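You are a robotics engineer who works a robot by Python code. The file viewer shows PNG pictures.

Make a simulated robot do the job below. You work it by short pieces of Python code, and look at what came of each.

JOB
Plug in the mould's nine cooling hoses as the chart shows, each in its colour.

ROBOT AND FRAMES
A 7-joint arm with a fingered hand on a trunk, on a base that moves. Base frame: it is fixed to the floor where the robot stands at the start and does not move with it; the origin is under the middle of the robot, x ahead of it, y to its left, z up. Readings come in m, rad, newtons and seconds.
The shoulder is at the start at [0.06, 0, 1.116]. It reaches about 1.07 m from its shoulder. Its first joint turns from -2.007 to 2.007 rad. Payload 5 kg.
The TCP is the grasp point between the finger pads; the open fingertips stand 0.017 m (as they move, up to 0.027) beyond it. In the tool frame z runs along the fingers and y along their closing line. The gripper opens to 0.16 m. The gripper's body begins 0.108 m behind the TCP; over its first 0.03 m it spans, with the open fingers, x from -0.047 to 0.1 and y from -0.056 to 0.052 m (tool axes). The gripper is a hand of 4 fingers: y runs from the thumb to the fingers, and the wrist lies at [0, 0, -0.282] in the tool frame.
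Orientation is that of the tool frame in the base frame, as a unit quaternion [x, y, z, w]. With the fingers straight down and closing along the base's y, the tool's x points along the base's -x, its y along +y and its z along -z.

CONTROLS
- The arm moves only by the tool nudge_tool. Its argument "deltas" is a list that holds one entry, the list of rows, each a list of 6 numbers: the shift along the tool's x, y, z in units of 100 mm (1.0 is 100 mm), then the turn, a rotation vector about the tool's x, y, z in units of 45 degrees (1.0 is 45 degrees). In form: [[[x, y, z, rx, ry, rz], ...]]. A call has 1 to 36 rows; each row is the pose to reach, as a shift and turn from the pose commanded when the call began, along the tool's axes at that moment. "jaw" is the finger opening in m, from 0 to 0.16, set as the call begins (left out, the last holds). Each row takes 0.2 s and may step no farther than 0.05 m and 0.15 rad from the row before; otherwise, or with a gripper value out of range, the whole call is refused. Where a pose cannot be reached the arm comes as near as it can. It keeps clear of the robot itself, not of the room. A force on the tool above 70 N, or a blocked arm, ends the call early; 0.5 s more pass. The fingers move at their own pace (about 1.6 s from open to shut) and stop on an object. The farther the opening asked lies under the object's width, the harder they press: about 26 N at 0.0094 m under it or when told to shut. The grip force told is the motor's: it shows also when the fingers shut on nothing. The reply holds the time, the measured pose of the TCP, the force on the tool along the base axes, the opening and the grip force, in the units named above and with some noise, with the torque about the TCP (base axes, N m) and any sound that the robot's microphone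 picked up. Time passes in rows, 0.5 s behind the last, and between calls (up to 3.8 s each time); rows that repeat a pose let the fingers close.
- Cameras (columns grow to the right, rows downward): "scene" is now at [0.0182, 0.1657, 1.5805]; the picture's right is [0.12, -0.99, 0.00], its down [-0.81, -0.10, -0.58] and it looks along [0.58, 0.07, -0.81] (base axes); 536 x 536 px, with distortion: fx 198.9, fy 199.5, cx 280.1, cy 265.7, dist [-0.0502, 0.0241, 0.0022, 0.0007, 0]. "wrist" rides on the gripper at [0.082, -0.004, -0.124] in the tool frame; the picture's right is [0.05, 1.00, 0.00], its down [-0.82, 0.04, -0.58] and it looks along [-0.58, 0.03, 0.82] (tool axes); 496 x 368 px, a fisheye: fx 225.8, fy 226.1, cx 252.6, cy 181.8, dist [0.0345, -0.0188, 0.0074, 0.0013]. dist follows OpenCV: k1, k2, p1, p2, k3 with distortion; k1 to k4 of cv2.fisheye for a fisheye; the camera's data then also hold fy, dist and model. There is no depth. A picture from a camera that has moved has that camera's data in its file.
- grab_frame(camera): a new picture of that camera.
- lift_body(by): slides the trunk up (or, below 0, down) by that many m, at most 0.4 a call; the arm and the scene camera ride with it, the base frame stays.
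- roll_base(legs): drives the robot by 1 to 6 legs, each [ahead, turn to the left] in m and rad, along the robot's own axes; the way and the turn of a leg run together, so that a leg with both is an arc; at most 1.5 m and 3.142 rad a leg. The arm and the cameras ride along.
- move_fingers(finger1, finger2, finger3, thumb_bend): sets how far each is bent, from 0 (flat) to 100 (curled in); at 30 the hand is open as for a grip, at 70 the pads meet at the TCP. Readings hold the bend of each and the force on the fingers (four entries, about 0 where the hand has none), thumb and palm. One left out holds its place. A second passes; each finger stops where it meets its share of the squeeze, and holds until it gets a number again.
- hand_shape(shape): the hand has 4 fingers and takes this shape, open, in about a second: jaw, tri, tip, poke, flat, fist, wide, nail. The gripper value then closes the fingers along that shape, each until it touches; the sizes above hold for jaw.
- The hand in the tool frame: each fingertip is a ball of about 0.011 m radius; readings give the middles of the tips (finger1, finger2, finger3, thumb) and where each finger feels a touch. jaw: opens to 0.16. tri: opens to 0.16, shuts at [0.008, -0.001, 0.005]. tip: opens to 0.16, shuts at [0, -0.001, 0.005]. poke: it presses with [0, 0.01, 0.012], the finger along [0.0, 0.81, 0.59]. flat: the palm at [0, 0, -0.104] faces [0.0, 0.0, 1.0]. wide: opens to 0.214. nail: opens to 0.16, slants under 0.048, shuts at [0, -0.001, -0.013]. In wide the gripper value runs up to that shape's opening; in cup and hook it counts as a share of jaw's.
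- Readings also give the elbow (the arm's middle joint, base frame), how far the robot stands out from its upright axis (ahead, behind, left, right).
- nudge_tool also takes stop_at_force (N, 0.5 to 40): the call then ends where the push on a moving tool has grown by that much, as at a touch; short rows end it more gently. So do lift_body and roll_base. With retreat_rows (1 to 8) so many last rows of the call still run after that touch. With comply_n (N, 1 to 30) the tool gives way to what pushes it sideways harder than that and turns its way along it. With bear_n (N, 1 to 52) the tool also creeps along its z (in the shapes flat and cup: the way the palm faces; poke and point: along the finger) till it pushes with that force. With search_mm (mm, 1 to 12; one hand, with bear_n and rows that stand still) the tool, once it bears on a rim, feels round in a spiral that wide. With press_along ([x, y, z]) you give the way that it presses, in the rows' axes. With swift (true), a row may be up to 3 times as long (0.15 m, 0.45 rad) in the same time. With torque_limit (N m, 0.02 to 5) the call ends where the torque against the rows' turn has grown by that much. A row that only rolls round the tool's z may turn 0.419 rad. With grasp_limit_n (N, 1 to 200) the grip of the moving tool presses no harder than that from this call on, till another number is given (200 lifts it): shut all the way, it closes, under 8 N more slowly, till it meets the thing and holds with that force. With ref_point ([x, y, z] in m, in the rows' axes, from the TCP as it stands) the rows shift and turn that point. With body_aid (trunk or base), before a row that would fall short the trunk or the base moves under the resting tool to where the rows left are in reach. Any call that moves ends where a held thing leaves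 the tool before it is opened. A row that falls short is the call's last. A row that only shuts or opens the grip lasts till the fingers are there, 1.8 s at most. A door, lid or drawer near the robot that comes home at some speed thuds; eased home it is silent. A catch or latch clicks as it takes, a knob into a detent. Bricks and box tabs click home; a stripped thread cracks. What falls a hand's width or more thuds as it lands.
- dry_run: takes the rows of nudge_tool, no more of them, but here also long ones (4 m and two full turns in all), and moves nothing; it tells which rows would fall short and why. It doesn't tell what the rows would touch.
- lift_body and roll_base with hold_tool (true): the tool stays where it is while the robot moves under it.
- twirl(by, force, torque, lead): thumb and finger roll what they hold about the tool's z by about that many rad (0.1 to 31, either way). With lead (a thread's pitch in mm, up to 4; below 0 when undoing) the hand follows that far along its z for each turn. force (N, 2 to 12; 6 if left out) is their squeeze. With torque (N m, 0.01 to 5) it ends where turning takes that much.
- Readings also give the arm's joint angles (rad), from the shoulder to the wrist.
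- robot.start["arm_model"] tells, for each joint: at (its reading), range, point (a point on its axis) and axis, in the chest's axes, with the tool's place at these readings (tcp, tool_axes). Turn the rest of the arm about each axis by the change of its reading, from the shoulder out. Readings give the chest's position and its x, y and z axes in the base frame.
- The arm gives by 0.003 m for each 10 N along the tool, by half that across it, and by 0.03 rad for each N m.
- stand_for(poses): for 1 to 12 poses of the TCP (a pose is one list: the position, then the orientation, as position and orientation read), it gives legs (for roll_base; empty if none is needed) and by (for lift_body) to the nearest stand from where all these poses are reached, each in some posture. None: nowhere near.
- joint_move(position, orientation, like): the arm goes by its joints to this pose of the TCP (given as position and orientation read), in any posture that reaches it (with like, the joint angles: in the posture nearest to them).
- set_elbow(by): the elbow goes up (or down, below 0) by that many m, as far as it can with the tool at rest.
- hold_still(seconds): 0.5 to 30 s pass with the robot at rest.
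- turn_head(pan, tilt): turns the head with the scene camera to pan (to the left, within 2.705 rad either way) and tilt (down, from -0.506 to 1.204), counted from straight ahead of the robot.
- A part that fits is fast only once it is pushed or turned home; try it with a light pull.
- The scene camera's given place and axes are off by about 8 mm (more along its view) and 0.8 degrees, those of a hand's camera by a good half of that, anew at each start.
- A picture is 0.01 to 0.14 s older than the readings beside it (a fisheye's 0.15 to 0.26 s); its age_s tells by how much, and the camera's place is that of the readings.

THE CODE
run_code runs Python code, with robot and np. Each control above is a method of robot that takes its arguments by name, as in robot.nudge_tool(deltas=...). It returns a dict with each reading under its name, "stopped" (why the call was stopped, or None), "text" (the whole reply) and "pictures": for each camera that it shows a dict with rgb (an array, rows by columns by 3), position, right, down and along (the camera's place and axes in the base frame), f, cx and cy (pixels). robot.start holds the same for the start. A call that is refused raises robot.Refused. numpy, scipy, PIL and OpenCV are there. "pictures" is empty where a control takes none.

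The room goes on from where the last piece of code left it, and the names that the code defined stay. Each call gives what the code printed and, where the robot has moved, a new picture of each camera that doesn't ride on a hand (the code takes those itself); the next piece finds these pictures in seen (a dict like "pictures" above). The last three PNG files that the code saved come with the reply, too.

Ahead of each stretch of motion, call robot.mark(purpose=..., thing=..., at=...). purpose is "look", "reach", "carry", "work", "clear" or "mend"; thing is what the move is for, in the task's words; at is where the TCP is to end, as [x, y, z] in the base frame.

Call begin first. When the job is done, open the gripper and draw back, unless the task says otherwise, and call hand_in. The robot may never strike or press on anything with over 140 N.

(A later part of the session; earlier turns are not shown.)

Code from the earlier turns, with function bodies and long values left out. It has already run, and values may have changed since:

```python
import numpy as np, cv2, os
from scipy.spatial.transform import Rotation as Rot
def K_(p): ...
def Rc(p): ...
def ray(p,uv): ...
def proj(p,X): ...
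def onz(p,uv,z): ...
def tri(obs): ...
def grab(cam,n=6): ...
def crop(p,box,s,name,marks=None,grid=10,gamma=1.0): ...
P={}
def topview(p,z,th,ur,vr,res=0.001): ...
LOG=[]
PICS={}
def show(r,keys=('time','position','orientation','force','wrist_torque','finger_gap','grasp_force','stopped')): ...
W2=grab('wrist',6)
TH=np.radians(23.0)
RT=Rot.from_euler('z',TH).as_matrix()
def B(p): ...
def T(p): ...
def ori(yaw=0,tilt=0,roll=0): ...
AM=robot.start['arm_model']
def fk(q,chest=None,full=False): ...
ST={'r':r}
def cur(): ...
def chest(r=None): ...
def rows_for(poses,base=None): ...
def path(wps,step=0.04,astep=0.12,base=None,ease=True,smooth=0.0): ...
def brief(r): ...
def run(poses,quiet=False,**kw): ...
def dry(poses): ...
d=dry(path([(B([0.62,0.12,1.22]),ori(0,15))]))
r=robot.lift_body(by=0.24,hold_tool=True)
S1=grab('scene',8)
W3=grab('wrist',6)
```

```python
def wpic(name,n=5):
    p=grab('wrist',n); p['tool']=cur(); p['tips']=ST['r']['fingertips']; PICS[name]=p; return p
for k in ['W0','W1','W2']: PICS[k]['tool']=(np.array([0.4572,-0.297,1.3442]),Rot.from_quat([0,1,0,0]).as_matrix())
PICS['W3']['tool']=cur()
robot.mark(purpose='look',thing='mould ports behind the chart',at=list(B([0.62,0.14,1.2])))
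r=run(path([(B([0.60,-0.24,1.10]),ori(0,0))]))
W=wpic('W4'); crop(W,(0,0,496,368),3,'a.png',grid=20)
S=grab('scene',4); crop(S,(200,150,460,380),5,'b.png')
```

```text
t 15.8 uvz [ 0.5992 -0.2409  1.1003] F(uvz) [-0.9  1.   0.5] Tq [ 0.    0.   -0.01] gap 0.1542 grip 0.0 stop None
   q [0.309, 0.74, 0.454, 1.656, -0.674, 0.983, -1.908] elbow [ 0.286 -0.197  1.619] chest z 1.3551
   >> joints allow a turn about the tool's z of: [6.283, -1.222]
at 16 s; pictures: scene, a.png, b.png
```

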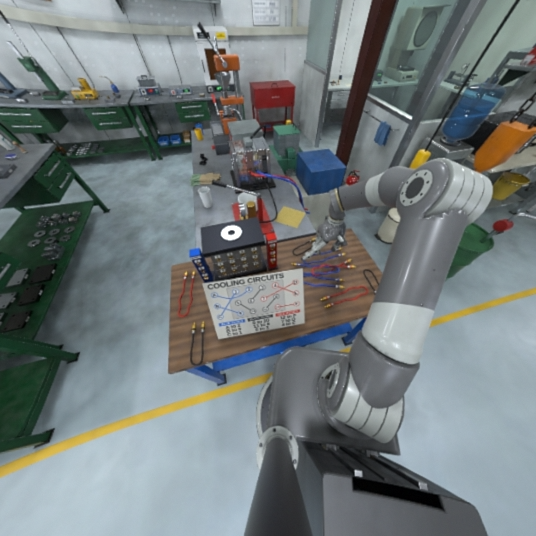

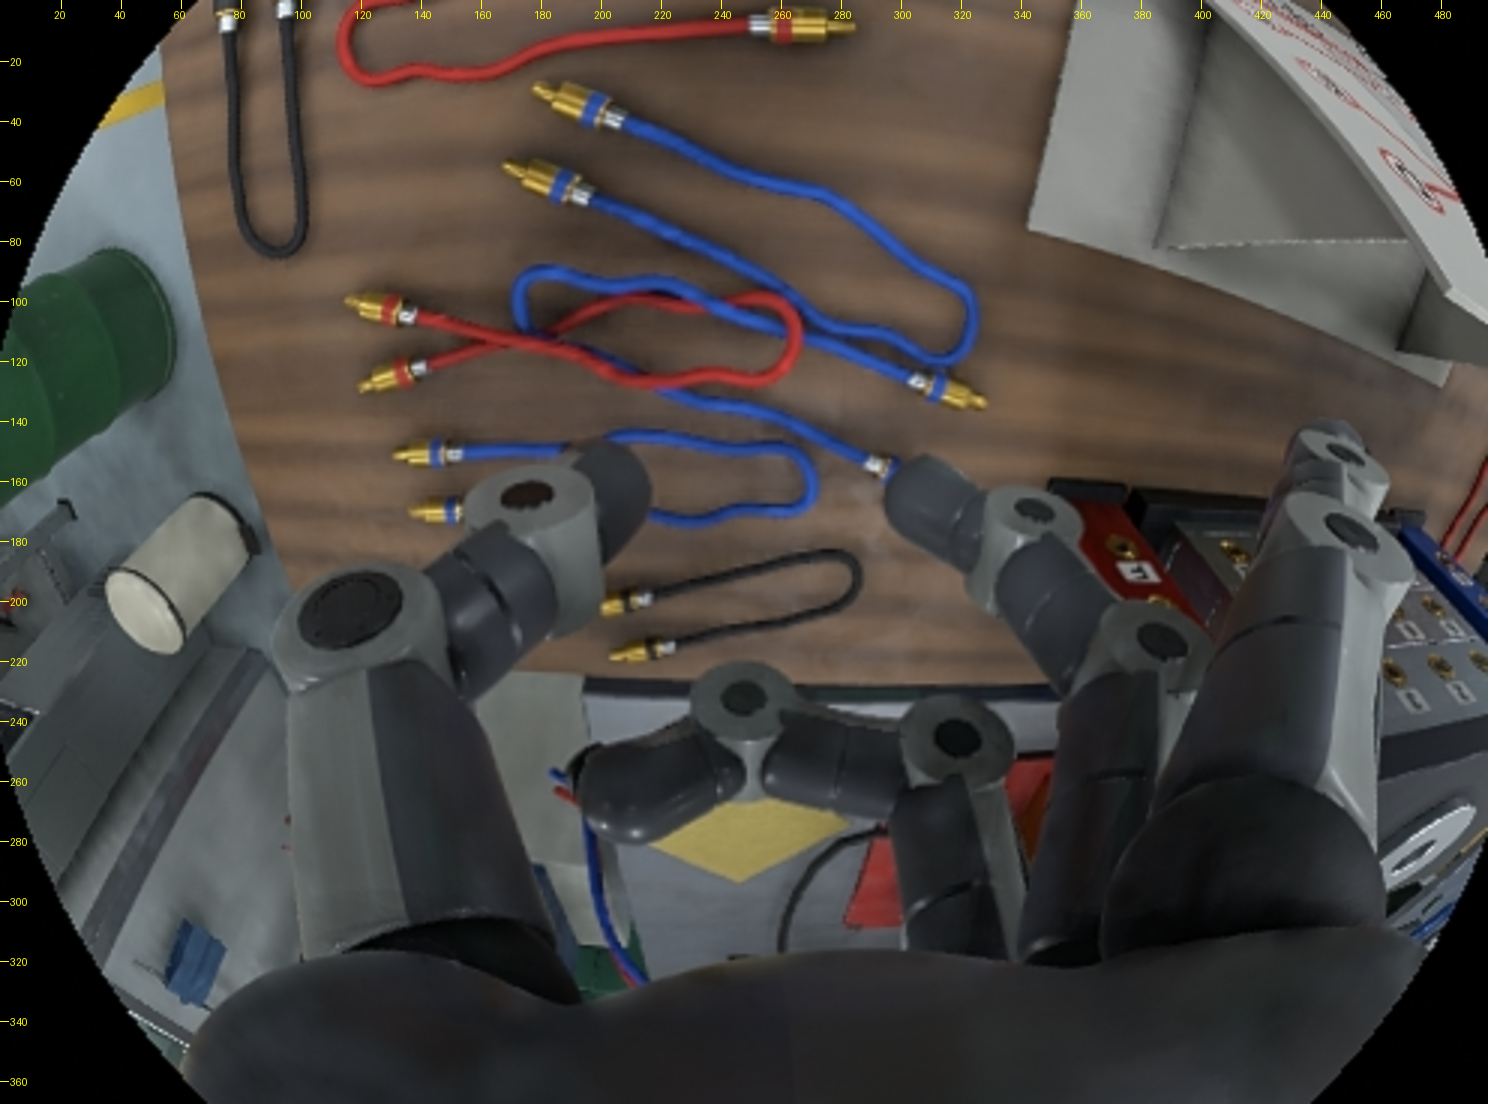

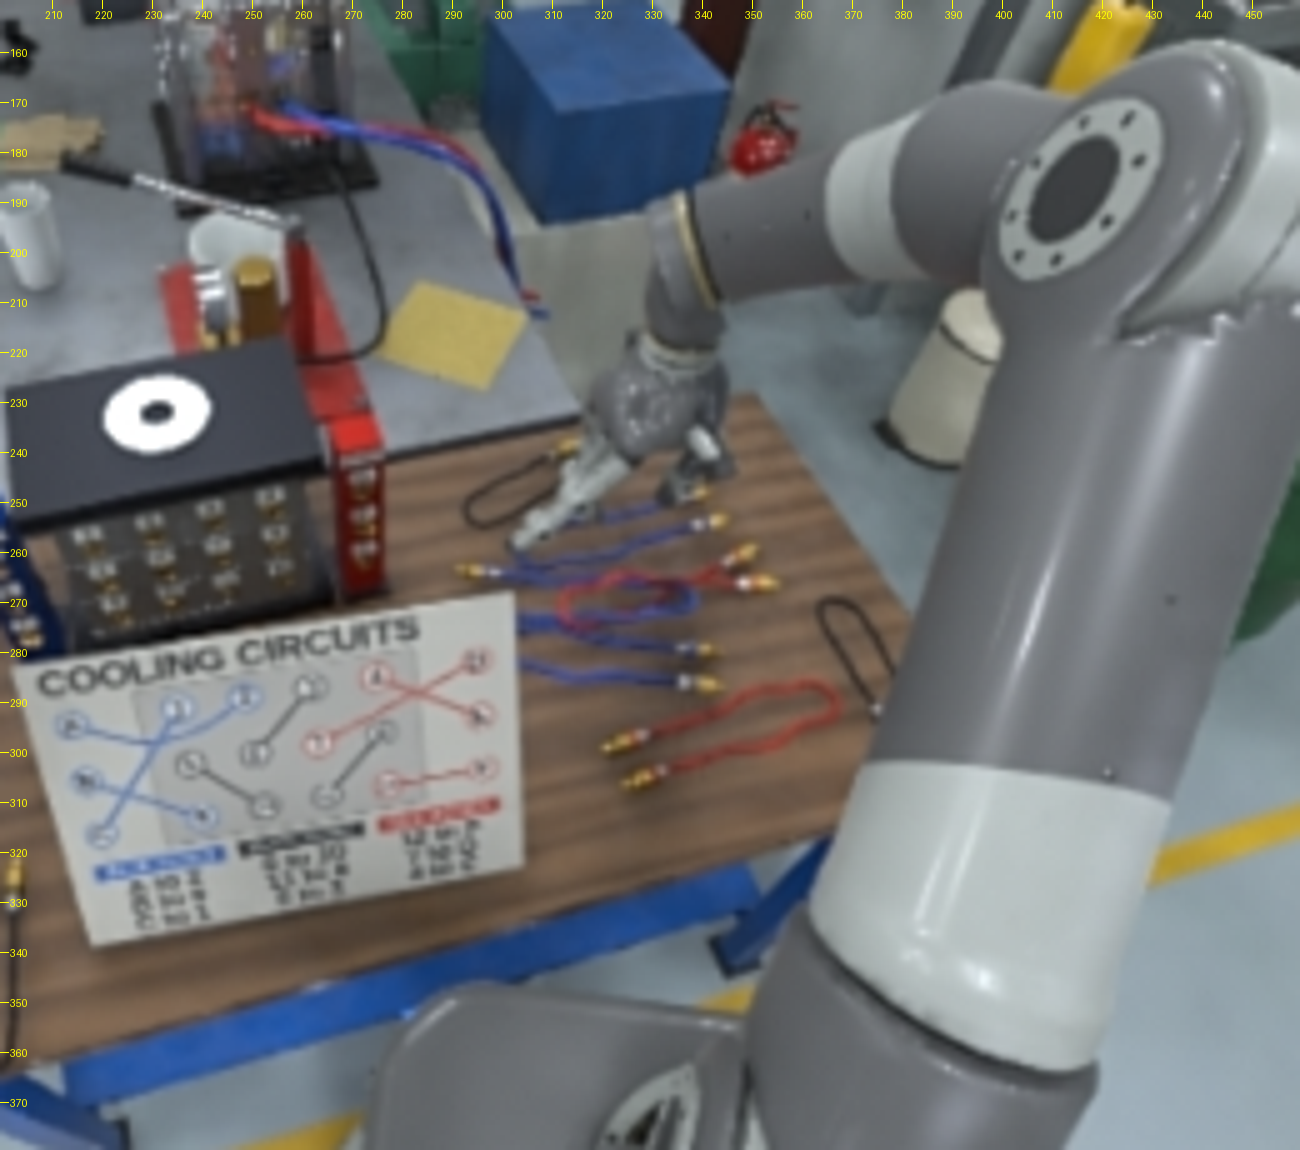

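```python
crop(PICS['W4'],(110,50,340,190),7,'c.png')
r=run(path([(B([0.61,-0.15,1.2]),ori(0,3)),(B([0.63,0.12,1.2]),ori(0,8))],smooth=3))
W=wpic('W5'); crop(W,(0,0,496,368),3,'a.png',grid=20)
S=grab('scene',4); PICS['S2']=S; crop(S,(160,150,400,380),5,'b.png')
```

```text
t 18.5 uvz [0.6295 0.1218 1.2018] F(uvz) [-0.2  0.6 -0.3] Tq [-0.02  0.01  0.  ] gap 0.1542 grip 0.1 stop None
   q [-0.241, 0.543, 0.557, 1.716, -0.7, 1.012, -1.264] elbow [ 0.283 -0.039  1.67 ] chest z 1.3551
   >> joints allow a turn about the tool's z of: [6.283, -1.92]
at 19 s; pictures: scene, c.png, a.png, b.png
```

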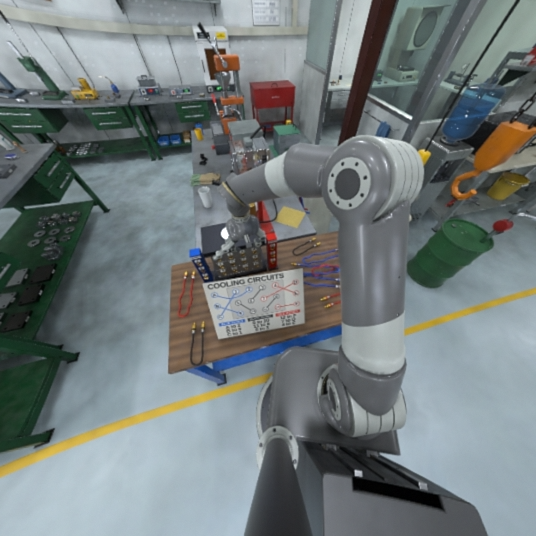

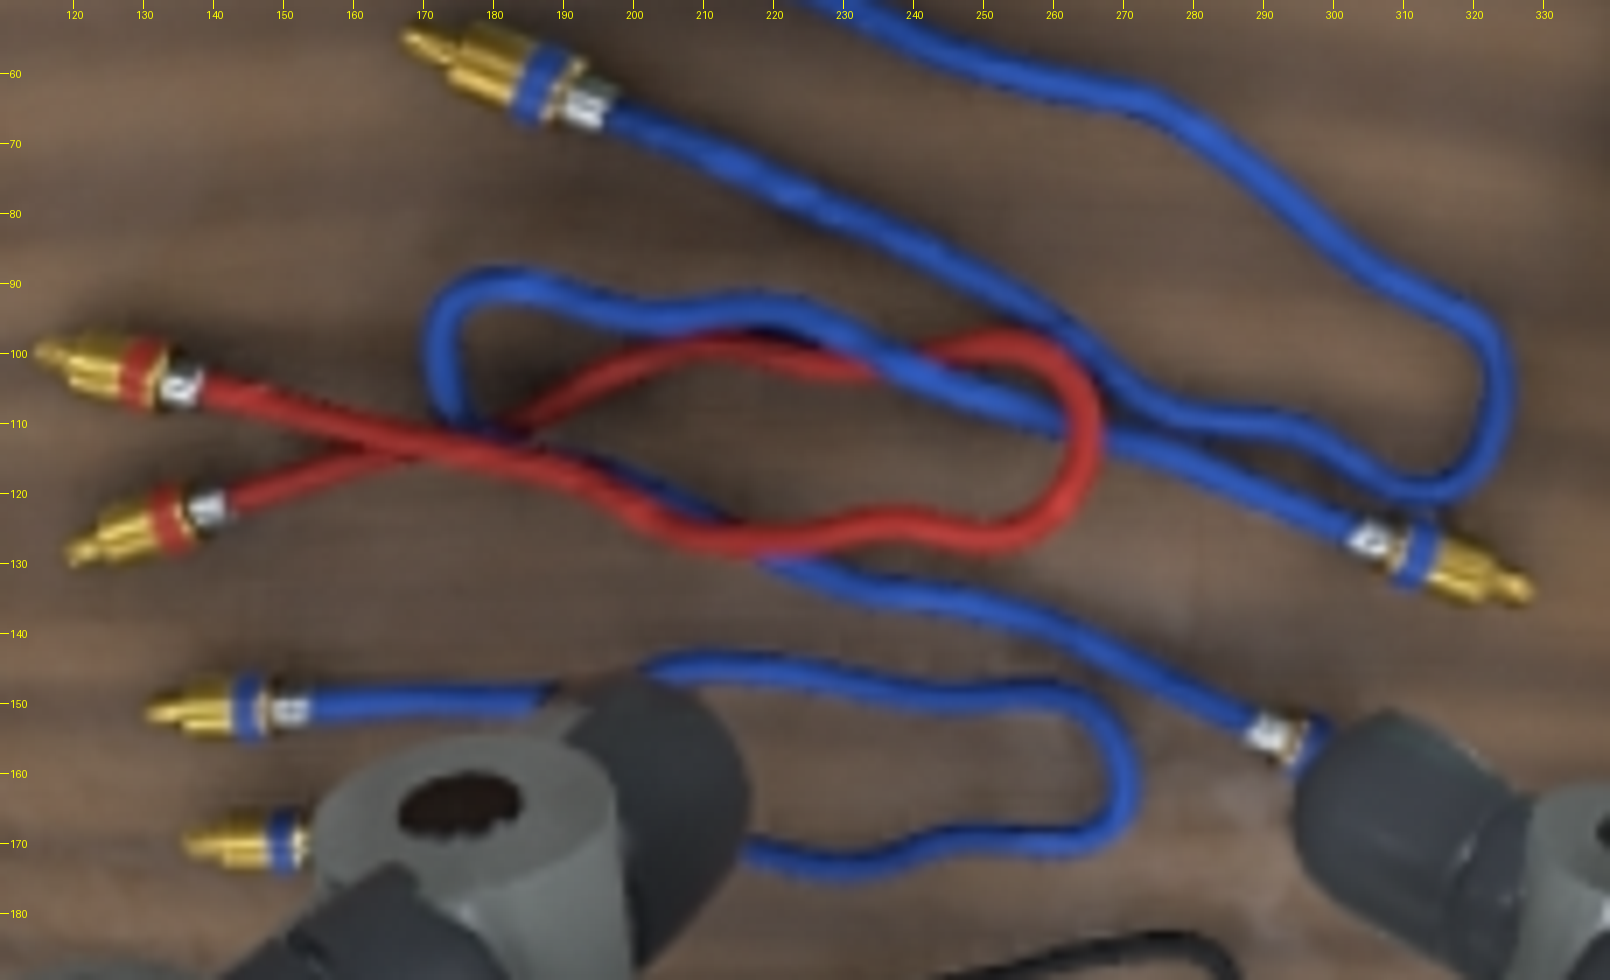

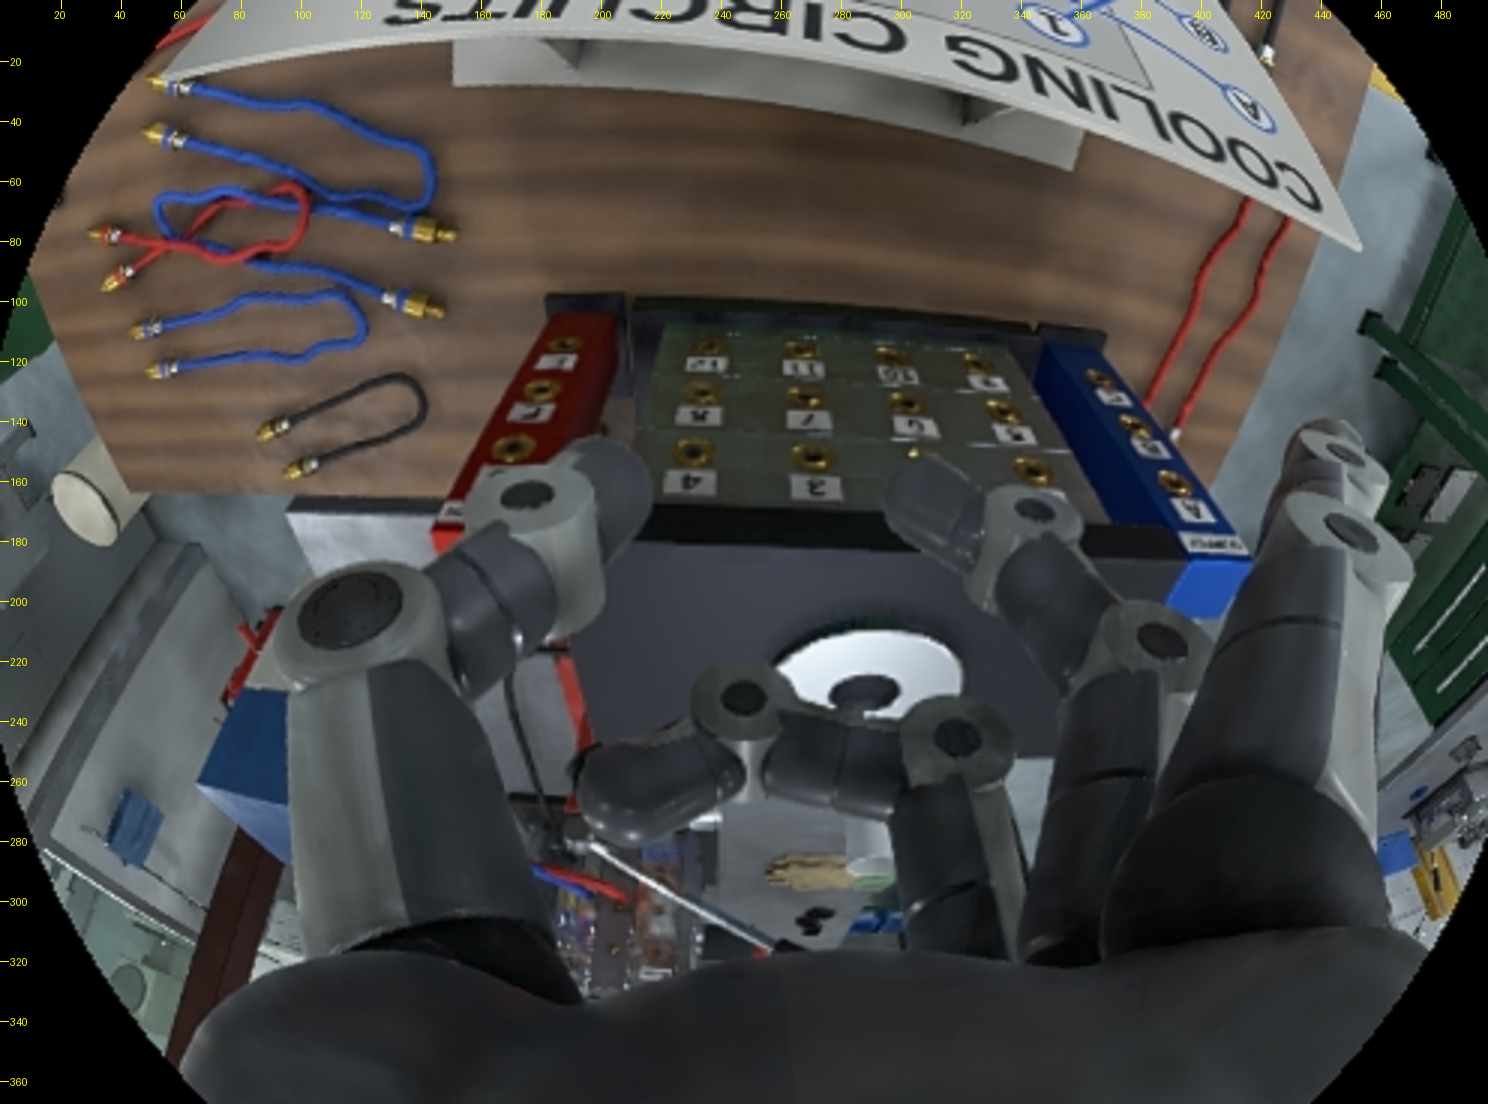

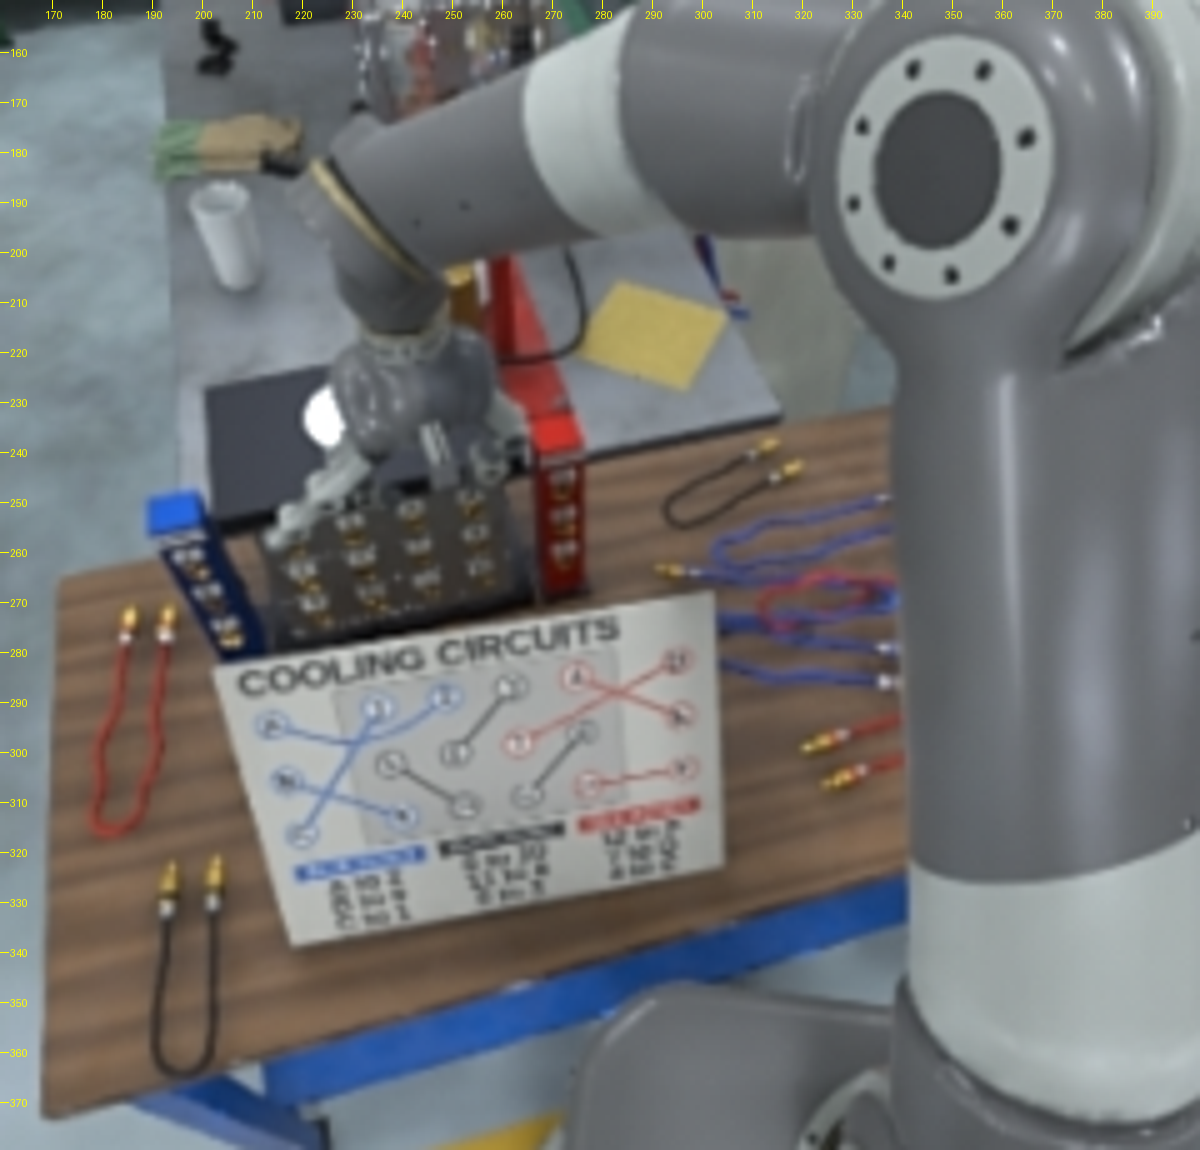

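```python
crop(PICS['W5'],(135,90,285,195),10,'a.png')
crop(PICS['W5'],(275,90,425,210),10,'b.png')
crop(PICS['W5'],(20,10,180,170),9,'c.png')
```

```text
at 19 s; pictures: a.png, b.png, c.png
```

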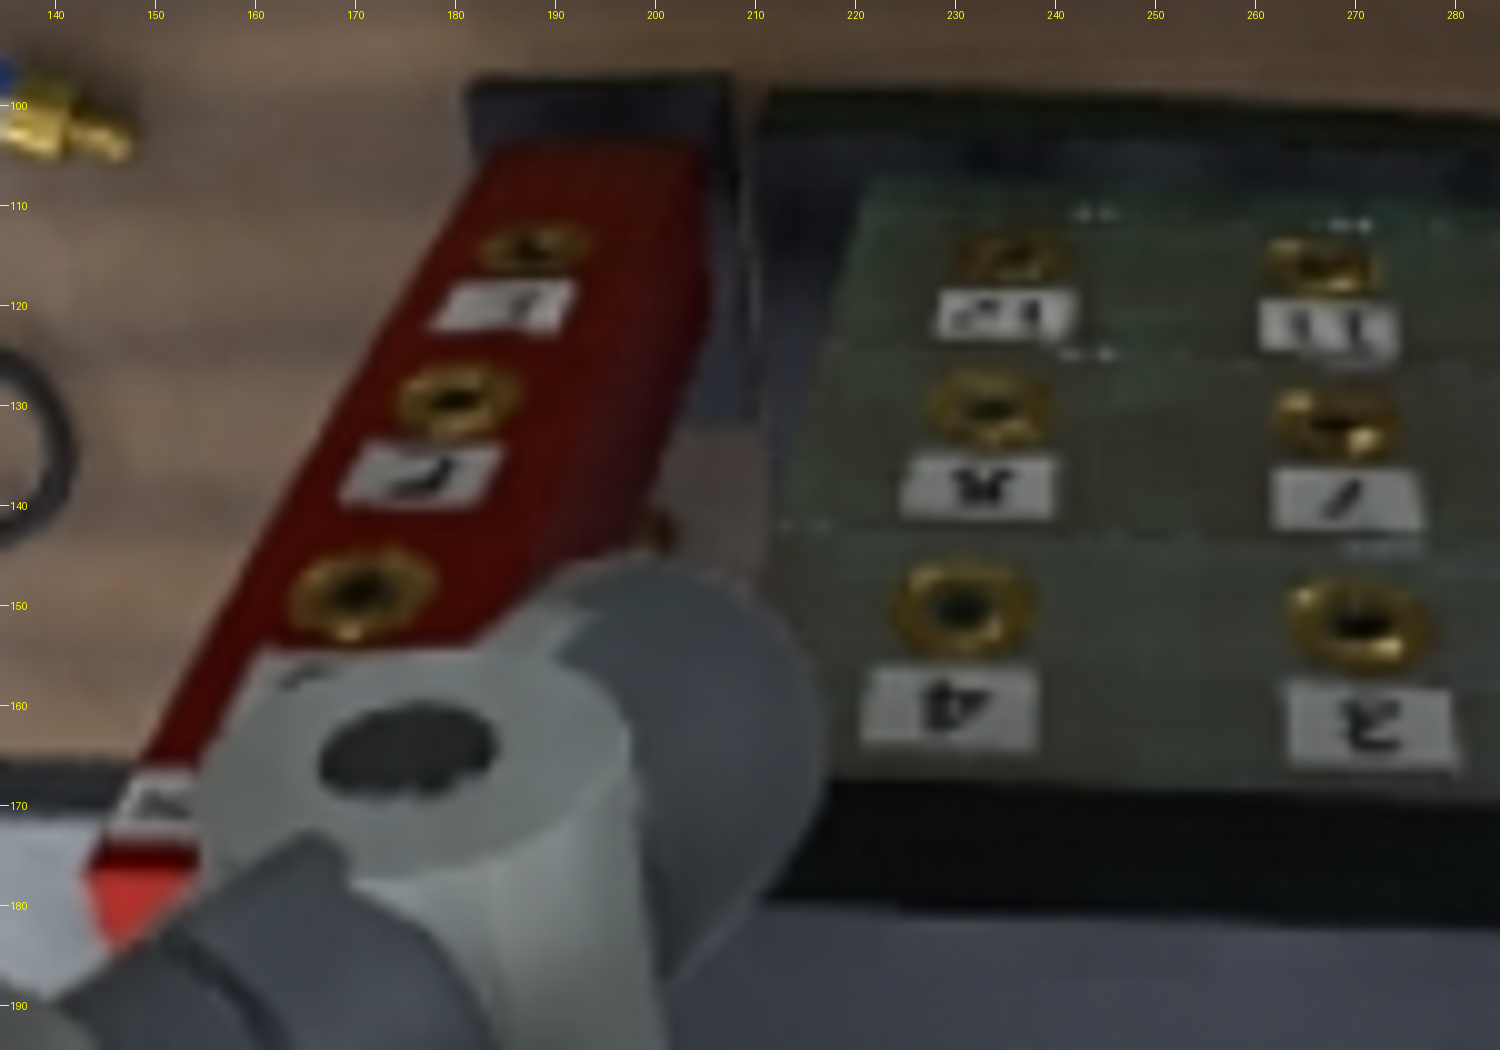

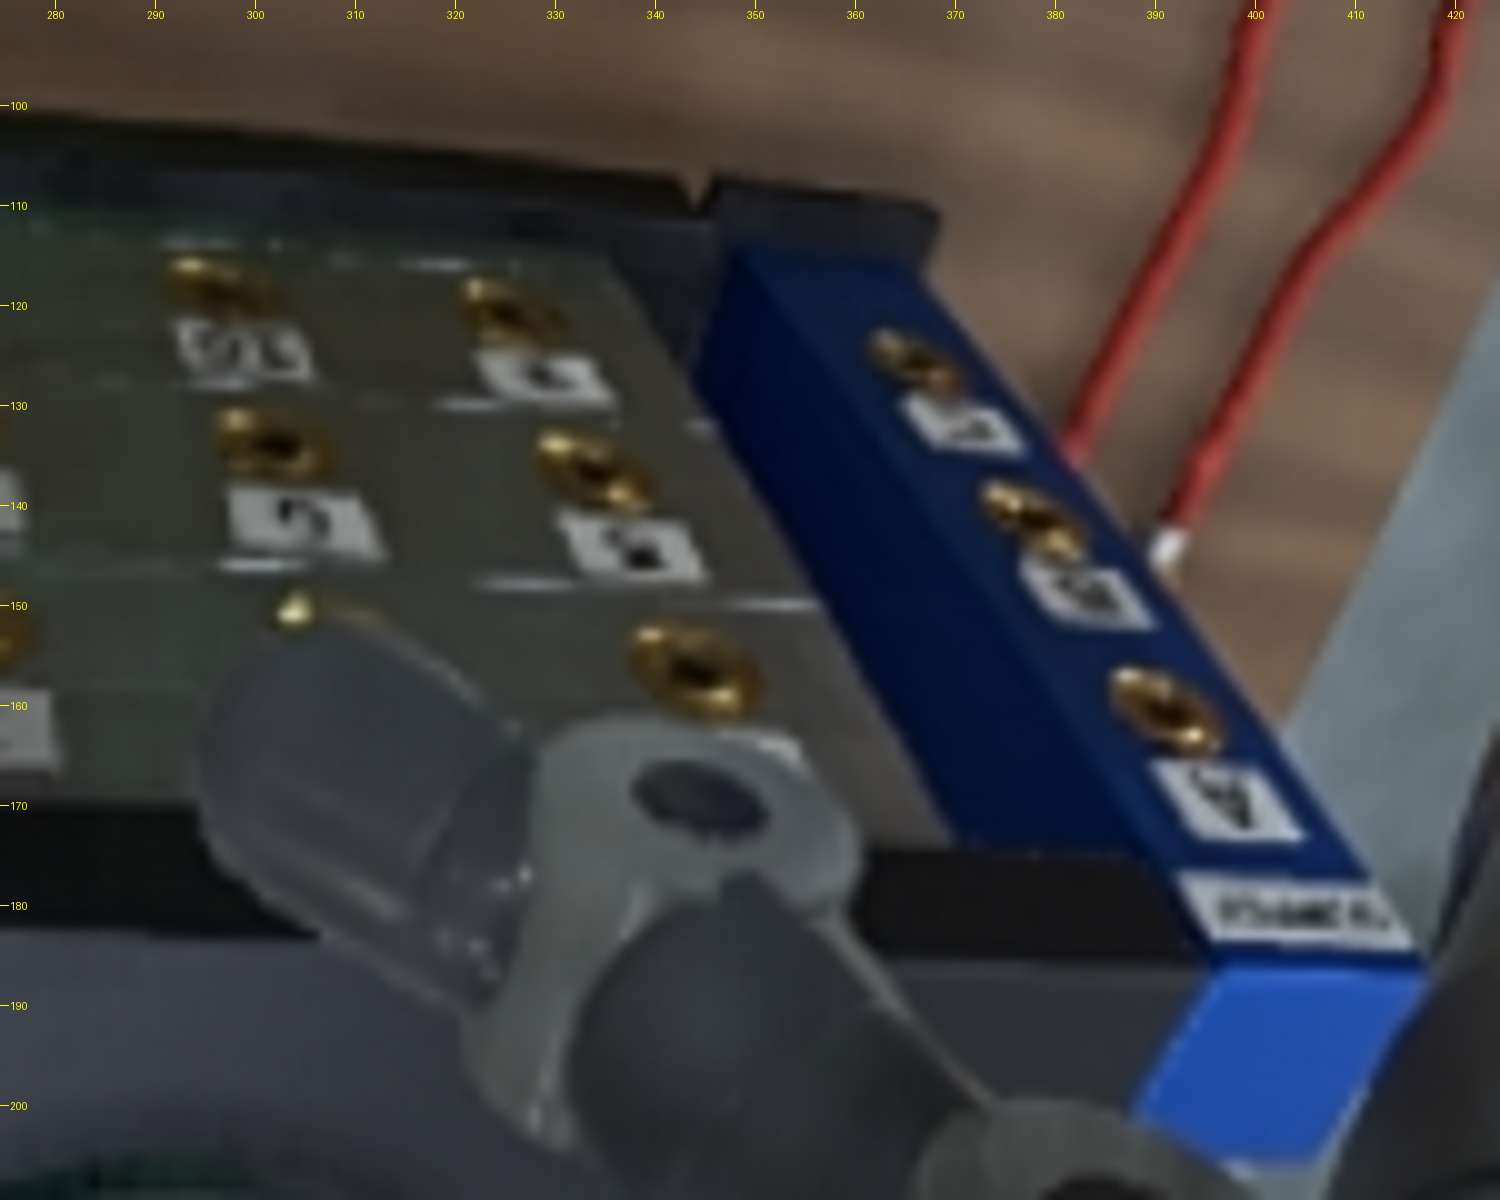

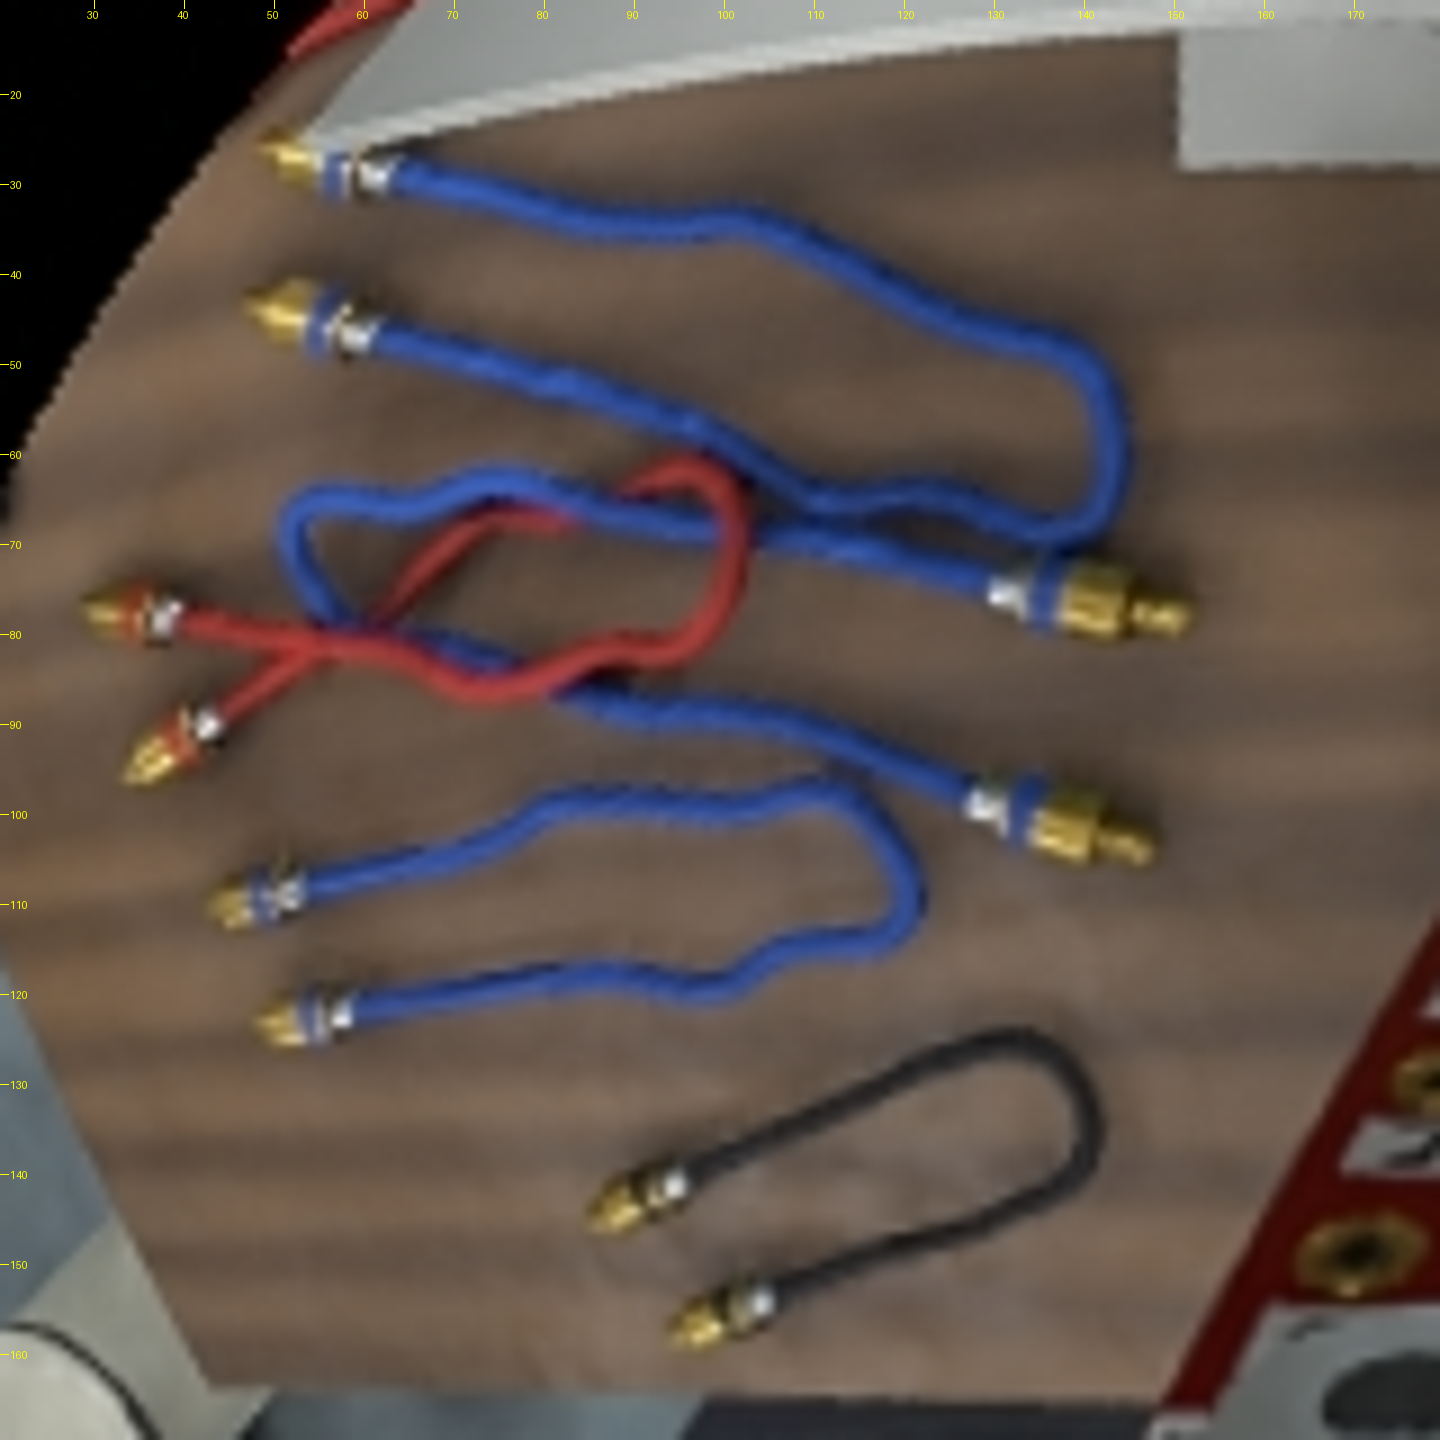

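```python
crop(PICS['W4'],(330,0,496,250),6,'a.png')
crop(PICS['W2'],(395,130,496,240),12,'b.png')
crop(PICS['W4'],(60,0,300,230),6.5,'c.png')
```

```text
at 19 s; pictures: a.png, b.png, c.png
```

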